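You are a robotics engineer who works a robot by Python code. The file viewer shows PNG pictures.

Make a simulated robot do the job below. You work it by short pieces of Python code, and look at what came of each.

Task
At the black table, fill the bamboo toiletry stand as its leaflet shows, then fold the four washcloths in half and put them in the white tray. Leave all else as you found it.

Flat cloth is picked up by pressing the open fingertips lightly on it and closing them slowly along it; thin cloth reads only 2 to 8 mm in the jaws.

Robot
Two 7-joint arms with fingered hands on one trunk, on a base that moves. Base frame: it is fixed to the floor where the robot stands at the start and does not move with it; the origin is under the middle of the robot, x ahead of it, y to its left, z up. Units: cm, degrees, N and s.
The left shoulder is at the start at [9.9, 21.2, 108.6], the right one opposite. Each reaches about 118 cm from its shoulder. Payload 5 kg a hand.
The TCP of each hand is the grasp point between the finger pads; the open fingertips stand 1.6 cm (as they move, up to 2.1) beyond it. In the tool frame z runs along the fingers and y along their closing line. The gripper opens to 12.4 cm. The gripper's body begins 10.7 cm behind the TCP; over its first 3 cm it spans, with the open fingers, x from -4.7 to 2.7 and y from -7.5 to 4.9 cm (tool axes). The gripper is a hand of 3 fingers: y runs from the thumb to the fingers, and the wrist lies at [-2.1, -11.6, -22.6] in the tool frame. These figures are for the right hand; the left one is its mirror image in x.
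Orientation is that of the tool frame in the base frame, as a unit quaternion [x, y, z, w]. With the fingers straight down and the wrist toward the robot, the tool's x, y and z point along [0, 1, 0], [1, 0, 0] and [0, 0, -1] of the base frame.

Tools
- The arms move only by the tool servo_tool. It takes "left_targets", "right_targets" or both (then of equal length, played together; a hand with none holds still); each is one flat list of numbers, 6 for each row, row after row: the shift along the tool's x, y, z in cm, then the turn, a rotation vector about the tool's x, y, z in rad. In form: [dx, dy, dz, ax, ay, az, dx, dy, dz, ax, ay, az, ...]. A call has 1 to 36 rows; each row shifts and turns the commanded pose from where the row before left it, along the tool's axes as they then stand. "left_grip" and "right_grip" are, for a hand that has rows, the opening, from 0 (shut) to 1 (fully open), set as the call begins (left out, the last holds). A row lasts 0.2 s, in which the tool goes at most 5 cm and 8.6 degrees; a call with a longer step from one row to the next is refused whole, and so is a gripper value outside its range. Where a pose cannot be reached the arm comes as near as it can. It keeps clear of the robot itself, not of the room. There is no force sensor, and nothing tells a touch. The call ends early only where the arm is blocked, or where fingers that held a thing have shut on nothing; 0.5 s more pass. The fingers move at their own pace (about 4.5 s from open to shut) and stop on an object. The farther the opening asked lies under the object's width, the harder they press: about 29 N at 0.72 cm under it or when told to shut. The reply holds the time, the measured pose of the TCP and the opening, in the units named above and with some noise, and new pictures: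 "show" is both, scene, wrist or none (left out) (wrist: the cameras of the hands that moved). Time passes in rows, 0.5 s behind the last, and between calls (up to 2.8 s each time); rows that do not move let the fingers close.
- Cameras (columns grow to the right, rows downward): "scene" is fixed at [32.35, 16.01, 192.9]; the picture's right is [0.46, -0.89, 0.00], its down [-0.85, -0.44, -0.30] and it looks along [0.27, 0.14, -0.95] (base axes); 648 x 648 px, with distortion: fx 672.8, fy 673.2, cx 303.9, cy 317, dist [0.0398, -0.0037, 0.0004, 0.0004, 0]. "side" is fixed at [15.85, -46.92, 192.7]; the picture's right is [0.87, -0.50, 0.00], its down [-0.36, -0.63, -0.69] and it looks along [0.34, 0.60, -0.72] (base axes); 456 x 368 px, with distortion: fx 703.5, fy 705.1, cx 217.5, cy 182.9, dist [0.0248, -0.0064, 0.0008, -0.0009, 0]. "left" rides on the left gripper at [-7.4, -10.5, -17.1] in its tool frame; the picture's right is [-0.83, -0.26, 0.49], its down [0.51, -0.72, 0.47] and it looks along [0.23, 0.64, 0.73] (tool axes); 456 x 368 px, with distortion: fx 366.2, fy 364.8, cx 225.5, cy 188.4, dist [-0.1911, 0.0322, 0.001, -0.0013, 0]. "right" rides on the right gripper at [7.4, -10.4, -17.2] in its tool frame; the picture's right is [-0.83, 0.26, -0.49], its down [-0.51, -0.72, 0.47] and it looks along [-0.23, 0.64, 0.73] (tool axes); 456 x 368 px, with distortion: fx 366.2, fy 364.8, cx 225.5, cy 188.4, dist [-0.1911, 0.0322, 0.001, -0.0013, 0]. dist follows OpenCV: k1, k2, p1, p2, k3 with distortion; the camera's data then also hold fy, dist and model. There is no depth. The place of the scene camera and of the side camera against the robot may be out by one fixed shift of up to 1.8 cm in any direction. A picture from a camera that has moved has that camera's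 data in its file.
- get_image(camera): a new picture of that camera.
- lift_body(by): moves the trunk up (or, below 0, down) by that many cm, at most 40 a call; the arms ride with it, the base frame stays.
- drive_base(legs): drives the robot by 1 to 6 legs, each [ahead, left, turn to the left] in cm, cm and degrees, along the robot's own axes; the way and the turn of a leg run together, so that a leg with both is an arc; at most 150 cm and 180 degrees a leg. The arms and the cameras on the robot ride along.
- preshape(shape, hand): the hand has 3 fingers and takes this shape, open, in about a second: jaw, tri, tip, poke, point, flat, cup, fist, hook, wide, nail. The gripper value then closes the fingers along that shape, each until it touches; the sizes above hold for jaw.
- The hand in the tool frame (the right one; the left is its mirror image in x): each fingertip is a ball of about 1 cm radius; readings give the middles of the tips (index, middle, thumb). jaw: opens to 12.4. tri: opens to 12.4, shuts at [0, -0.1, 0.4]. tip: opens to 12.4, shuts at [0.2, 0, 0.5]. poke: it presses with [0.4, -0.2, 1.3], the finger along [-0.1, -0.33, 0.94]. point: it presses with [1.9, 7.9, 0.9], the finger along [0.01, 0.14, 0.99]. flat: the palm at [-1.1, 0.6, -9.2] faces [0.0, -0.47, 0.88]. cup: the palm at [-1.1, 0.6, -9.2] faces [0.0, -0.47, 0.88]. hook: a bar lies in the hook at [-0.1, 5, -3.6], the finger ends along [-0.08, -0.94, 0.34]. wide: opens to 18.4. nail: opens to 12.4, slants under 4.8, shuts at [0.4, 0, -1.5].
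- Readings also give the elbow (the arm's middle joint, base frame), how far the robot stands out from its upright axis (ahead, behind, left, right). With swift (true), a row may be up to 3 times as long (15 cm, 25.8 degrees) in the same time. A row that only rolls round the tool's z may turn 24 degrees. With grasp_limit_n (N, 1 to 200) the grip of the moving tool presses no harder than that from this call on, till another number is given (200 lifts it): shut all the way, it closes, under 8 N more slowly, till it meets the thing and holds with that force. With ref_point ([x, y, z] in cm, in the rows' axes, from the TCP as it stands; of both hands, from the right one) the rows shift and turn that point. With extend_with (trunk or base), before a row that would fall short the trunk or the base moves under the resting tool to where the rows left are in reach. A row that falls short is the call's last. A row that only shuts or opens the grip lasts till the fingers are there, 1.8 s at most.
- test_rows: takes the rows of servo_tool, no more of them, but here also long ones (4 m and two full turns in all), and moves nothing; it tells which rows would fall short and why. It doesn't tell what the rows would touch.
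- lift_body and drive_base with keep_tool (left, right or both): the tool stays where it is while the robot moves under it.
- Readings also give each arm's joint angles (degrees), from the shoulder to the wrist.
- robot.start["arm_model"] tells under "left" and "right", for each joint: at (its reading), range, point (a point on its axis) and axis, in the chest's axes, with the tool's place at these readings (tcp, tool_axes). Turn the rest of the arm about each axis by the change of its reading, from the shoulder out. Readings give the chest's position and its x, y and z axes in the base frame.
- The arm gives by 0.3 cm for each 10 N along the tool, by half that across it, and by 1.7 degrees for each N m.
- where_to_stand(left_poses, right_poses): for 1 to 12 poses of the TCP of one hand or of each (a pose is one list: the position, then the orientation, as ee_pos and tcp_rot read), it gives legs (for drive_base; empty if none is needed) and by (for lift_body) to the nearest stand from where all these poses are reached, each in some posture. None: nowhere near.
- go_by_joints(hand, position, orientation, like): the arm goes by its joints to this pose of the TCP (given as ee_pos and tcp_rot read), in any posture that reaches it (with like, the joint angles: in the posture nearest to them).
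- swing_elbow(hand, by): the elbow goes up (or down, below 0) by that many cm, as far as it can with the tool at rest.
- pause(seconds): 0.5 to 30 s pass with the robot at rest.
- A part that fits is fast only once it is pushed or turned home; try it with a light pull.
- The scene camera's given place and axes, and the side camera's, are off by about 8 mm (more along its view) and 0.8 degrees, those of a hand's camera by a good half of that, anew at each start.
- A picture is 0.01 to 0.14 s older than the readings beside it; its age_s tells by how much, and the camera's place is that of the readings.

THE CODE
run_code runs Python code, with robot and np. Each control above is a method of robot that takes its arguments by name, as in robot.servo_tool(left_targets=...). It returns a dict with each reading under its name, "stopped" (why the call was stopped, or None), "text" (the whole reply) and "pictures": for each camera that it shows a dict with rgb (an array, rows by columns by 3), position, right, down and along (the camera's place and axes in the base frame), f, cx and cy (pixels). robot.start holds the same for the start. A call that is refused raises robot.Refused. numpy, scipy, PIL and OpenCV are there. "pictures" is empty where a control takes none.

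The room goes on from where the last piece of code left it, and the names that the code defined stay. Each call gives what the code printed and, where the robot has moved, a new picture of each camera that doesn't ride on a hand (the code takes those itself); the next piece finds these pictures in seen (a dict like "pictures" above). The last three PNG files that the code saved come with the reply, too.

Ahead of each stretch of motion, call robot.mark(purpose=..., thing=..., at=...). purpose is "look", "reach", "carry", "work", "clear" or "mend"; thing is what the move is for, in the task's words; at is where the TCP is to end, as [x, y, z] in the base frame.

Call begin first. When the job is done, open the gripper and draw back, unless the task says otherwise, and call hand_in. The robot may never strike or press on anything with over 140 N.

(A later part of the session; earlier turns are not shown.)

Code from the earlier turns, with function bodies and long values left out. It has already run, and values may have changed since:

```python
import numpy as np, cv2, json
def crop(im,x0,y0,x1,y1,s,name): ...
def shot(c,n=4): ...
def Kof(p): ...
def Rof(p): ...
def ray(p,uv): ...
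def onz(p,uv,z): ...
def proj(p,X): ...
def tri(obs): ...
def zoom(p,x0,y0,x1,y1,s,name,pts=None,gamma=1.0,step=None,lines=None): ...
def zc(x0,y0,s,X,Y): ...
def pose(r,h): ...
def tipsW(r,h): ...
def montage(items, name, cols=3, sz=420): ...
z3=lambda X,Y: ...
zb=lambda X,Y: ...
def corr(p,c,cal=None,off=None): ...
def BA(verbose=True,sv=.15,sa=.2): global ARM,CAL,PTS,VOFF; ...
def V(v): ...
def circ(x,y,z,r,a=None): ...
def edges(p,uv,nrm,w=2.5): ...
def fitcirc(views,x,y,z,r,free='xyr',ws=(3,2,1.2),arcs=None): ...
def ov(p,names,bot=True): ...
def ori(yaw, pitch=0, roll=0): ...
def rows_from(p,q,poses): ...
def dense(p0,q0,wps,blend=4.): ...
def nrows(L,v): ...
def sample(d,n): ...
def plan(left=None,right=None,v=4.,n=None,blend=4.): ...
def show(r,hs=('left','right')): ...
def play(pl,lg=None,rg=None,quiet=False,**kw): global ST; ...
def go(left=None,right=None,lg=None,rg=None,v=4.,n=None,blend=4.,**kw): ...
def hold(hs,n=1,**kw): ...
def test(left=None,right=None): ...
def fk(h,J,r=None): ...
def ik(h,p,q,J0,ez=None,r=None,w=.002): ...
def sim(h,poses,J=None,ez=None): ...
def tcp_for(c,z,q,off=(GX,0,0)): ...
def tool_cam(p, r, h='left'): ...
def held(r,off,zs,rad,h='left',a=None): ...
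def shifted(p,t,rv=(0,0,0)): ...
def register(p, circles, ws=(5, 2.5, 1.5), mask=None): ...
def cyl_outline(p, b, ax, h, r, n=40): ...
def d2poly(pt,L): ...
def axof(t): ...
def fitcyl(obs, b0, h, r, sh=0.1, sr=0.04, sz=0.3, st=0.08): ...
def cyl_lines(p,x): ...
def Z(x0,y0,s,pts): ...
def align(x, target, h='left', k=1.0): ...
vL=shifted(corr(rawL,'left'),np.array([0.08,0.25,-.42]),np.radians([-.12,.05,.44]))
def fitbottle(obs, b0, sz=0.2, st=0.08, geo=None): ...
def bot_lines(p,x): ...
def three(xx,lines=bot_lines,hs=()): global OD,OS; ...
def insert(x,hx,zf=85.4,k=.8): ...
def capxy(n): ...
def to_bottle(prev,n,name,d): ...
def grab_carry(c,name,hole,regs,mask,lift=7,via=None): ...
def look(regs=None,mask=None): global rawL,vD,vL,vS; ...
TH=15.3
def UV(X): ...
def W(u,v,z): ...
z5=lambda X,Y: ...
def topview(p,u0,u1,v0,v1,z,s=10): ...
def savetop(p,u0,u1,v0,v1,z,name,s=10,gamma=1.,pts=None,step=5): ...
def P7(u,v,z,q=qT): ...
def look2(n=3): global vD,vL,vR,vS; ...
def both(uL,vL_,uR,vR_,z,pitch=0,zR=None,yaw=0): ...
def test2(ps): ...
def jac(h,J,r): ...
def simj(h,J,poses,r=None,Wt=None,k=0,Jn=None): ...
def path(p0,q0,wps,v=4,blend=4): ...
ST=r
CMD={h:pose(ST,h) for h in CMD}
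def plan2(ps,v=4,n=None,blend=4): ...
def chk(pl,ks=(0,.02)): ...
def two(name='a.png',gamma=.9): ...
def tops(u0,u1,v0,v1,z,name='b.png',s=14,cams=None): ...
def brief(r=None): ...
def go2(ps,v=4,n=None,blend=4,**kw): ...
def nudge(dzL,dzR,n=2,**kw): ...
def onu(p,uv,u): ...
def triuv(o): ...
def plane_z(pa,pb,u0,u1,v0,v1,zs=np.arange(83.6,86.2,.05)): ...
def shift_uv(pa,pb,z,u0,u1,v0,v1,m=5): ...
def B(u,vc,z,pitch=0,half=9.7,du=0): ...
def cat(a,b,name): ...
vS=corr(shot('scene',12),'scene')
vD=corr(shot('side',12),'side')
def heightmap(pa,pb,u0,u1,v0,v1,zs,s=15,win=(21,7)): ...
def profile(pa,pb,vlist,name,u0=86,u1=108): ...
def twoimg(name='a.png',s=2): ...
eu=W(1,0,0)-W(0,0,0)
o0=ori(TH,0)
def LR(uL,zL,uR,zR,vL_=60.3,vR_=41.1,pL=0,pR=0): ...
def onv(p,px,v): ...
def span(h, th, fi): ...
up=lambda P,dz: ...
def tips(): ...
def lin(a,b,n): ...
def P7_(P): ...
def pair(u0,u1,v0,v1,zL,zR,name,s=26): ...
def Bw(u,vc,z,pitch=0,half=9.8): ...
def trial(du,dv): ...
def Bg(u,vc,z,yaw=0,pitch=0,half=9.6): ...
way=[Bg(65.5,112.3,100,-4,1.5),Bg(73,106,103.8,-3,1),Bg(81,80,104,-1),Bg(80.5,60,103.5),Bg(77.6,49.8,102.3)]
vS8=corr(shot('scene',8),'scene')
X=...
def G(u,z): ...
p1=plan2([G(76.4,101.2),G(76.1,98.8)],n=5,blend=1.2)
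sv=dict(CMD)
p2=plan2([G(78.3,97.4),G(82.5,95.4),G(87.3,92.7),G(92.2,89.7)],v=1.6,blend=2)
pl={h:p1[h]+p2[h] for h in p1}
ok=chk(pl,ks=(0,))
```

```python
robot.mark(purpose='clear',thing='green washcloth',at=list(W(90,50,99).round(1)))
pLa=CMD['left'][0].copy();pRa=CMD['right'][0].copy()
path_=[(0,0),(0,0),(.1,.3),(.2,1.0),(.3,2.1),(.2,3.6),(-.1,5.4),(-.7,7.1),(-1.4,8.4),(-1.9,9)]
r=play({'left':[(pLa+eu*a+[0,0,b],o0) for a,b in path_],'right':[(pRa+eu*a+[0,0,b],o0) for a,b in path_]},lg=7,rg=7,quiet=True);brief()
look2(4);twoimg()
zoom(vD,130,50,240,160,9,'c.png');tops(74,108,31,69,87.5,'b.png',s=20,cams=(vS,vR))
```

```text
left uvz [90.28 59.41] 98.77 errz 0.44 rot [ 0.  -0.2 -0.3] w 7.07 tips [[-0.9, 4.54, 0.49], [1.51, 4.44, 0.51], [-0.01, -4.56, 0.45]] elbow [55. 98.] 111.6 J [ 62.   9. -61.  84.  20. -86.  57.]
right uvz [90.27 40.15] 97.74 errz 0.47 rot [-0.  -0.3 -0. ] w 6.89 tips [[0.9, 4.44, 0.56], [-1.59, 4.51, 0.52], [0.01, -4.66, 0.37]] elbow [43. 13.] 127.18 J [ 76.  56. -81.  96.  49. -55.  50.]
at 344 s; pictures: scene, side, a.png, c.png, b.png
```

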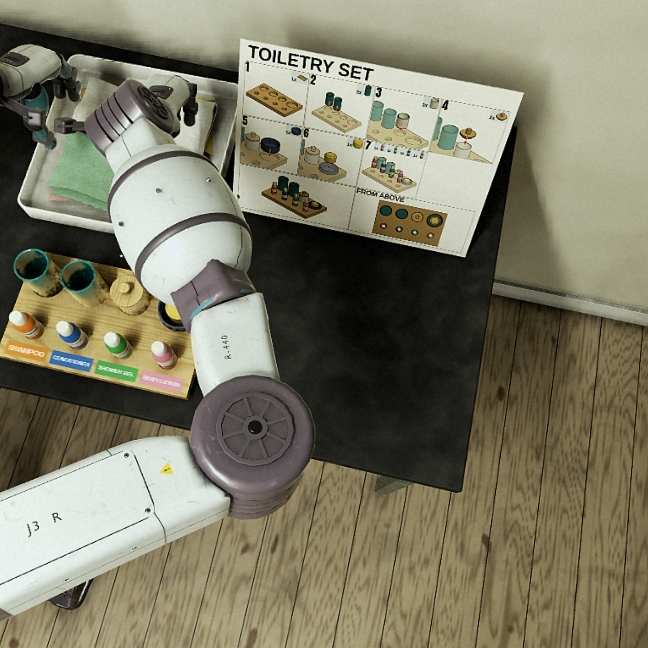

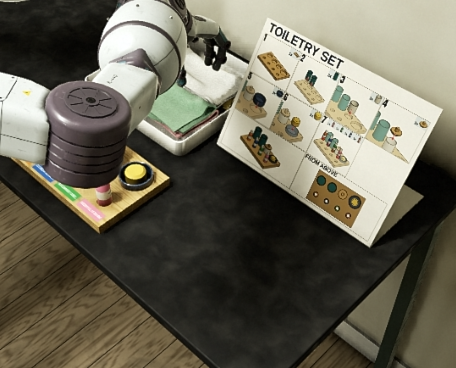

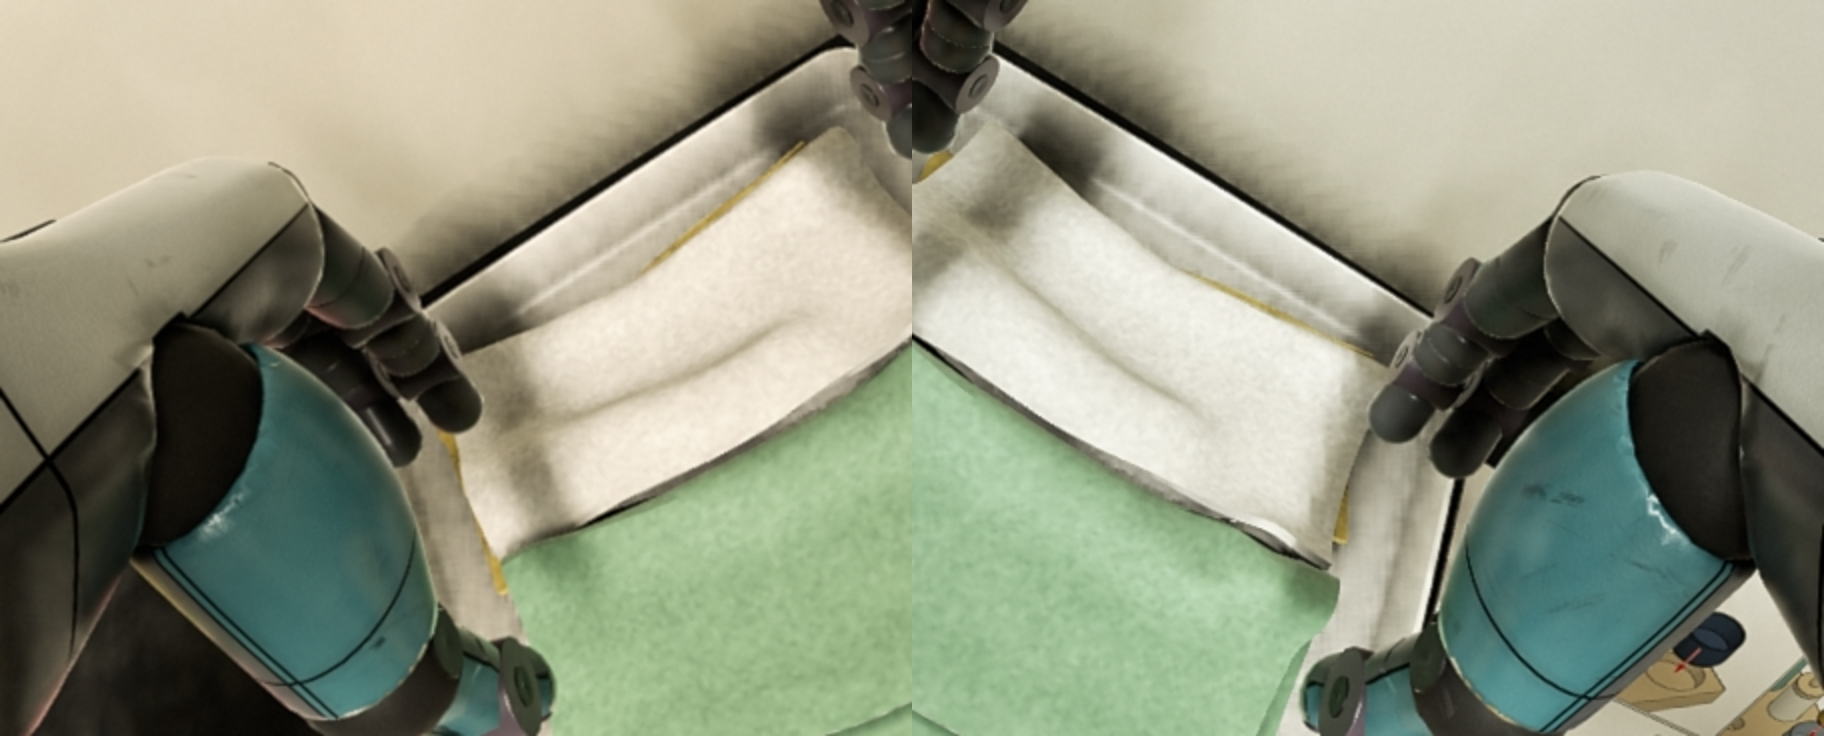

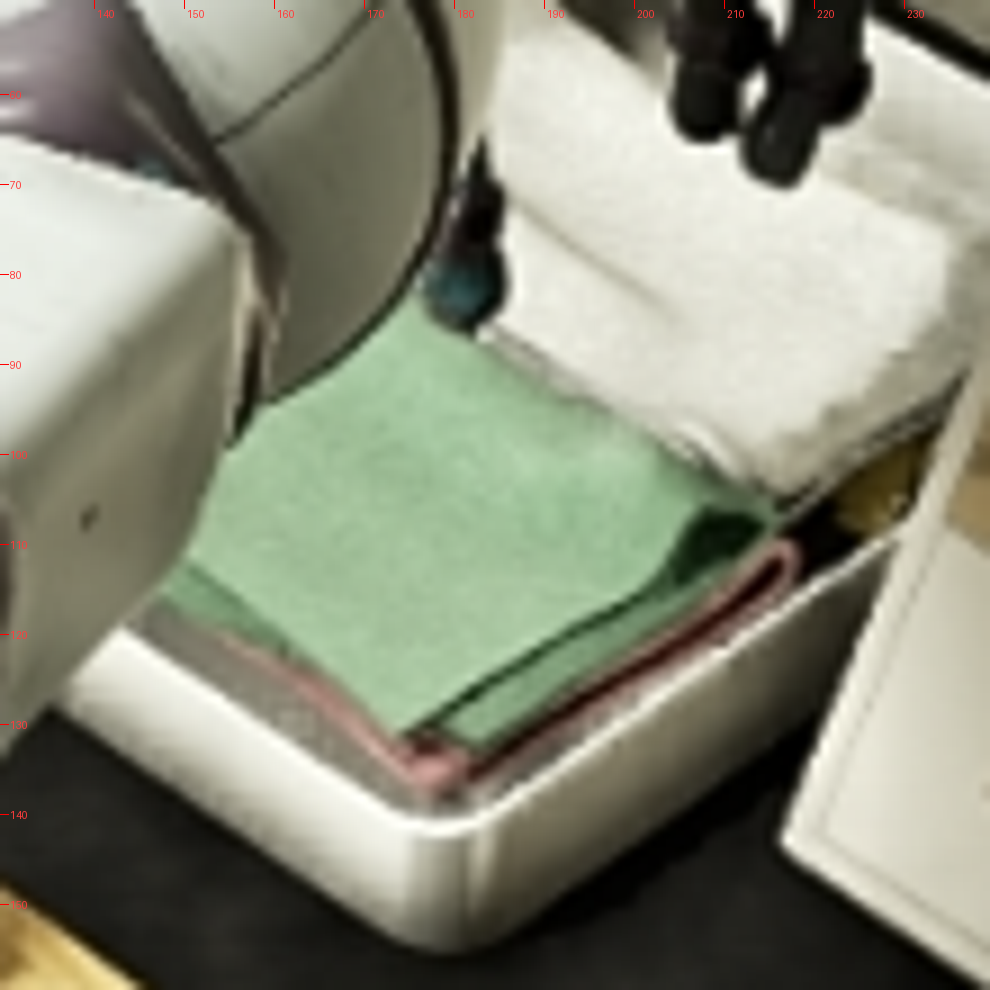

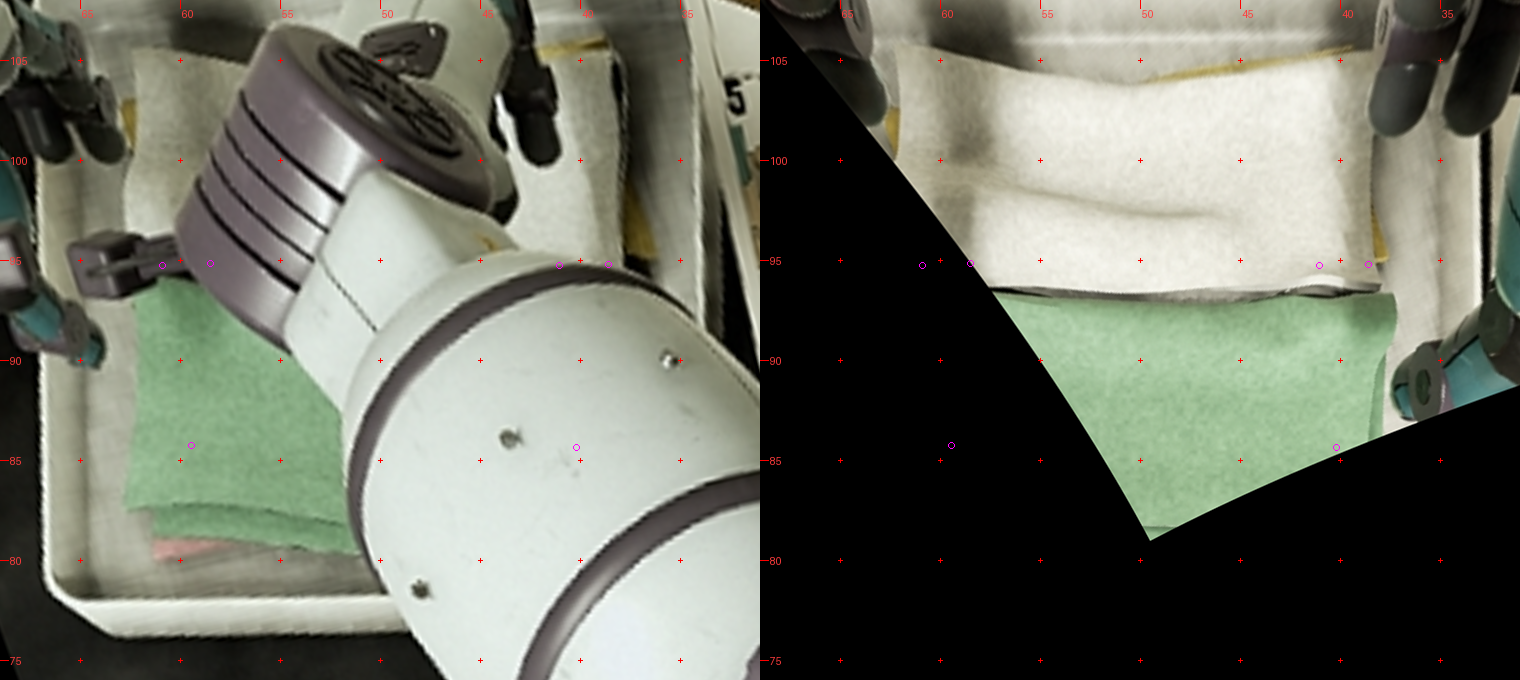

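```python
robot.mark(purpose='clear',thing='washcloths in the white tray',at=list(W(68,92,110).round(1)))
way=[B(85,58,106,4,half=10),B(74,82,111,10,half=12),B(68,93,111,15,half=13)]
pl=plan2(way,v=4.2,blend=6);ok=chk(pl,ks=(0,))
if ok:
    r=play(pl,lg=12.4,rg=12.4,quiet=True);brief()
    look2(8)
    tops(74,112,31,69,87.3,'a.png',s=20,cams=(vS,vD))
    zoom(vS,0,235,230,410,4.5,'b.png');zoom(vD,0,15,260,240,4,'c.png')
```

```text
16 every row is in reach
left 
left 0 end J [ 32.  83. -34. 138.  33. -60.  66.] err 0.0 end elbow [ 21. 141.] 132.0 lowest [ 55. 100.] 112.0
right 0 end J [  79.   25.  -85.  130.   22. -105.   92.] err 0.0 end elbow [58. 34.] 123.0 lowest [58. 34.] 123.0
left uvz [ 67.86 105.95] 111.36 errz 0.36 rot [-0.   0.1 -0.4] w 11.79 tips [[-0.88, 6.94, 0.55], [1.54, 7.24, 0.47], [0.0, -7.16, 0.09]] elbow [ 21. 141.] 132.39 J [ 33.  84. -35. 139.  34. -59.  66.]
right uvz [68.07 79.98] 110.18 errz 0.18 rot [-0.2 -0.2 -0.3] w 11.65 tips [[0.91, 7.02, 0.42], [-1.67, 7.13, 0.47], [-0.06, -7.3, 0.24]] elbow [58. 35.] 123.62 J [  79.   24.  -86.  130.   22. -106.   92.]
at 363 s; pictures: scene, side, a.png, b.png, c.png
```

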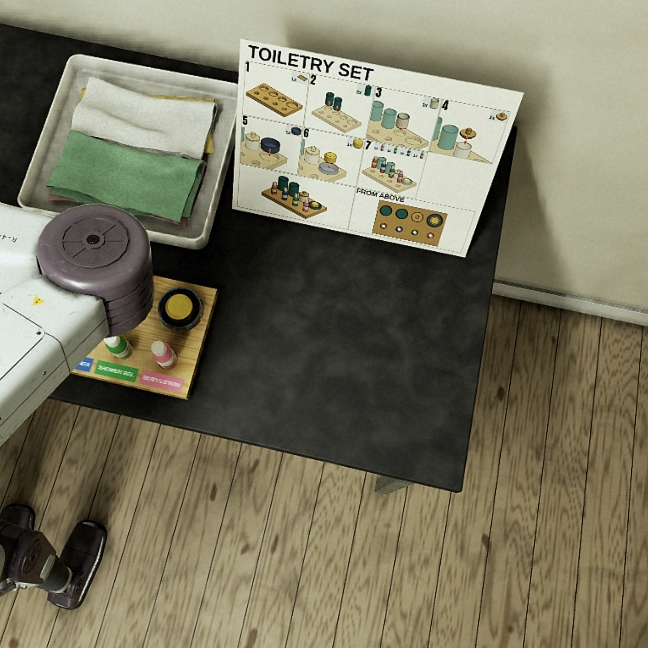

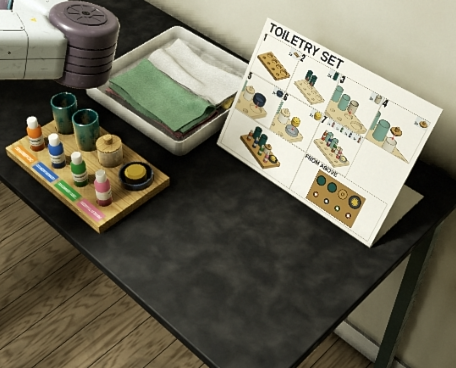

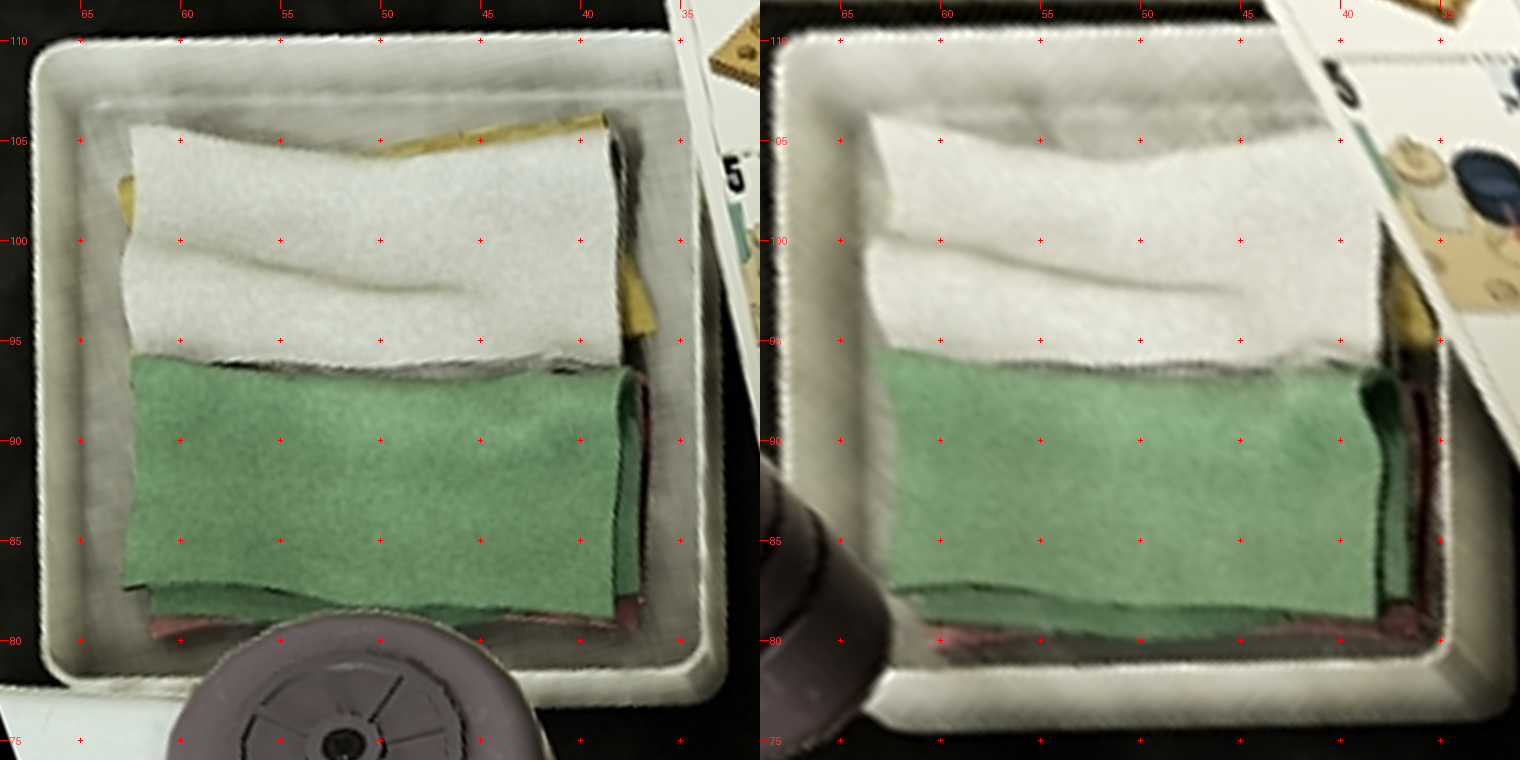

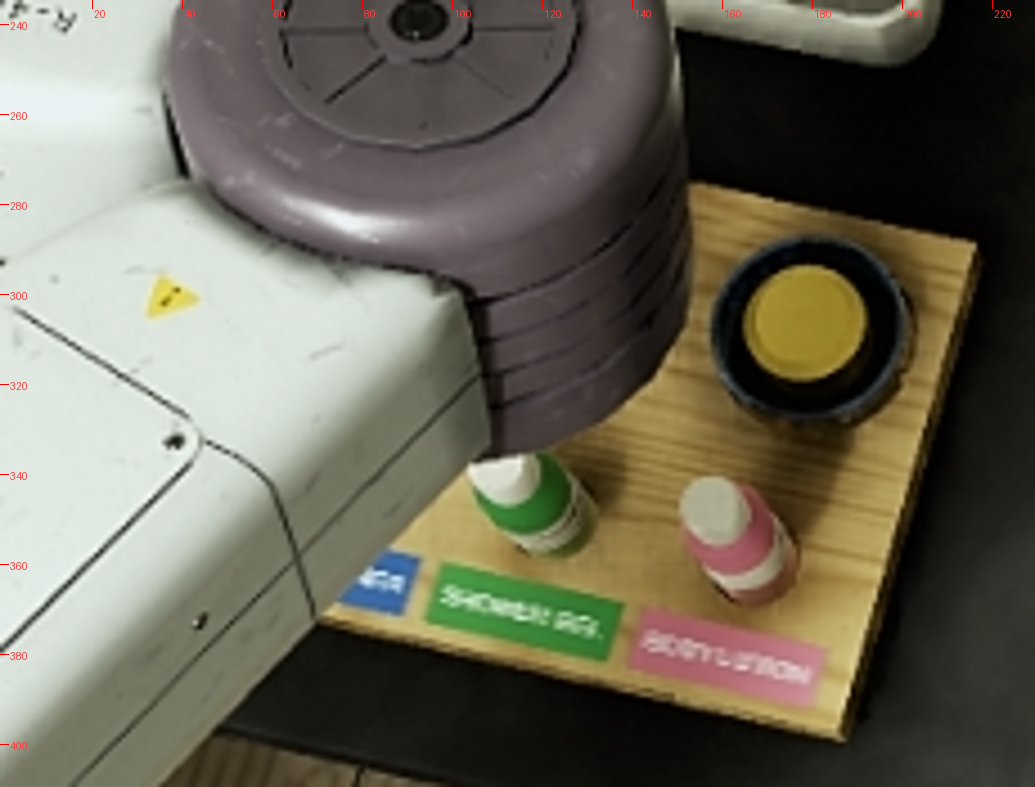

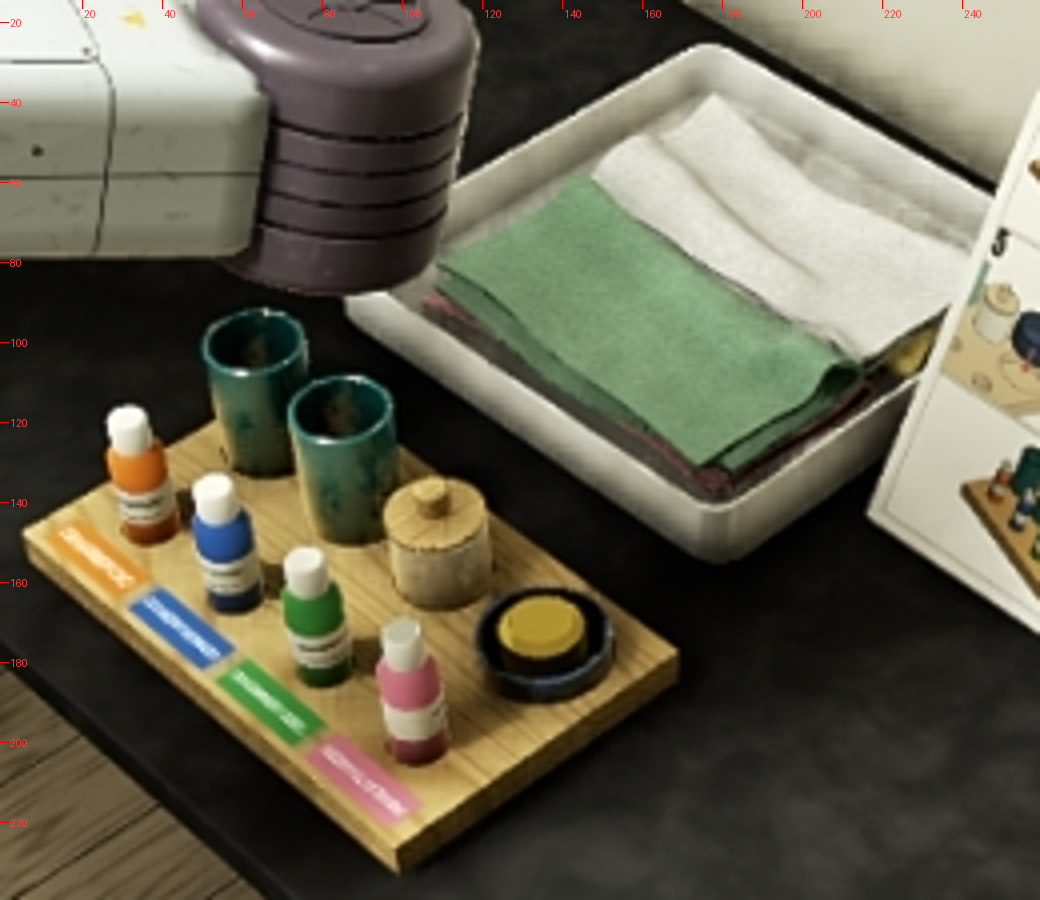

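Request:
hand_in()

```text
Handed in.
```

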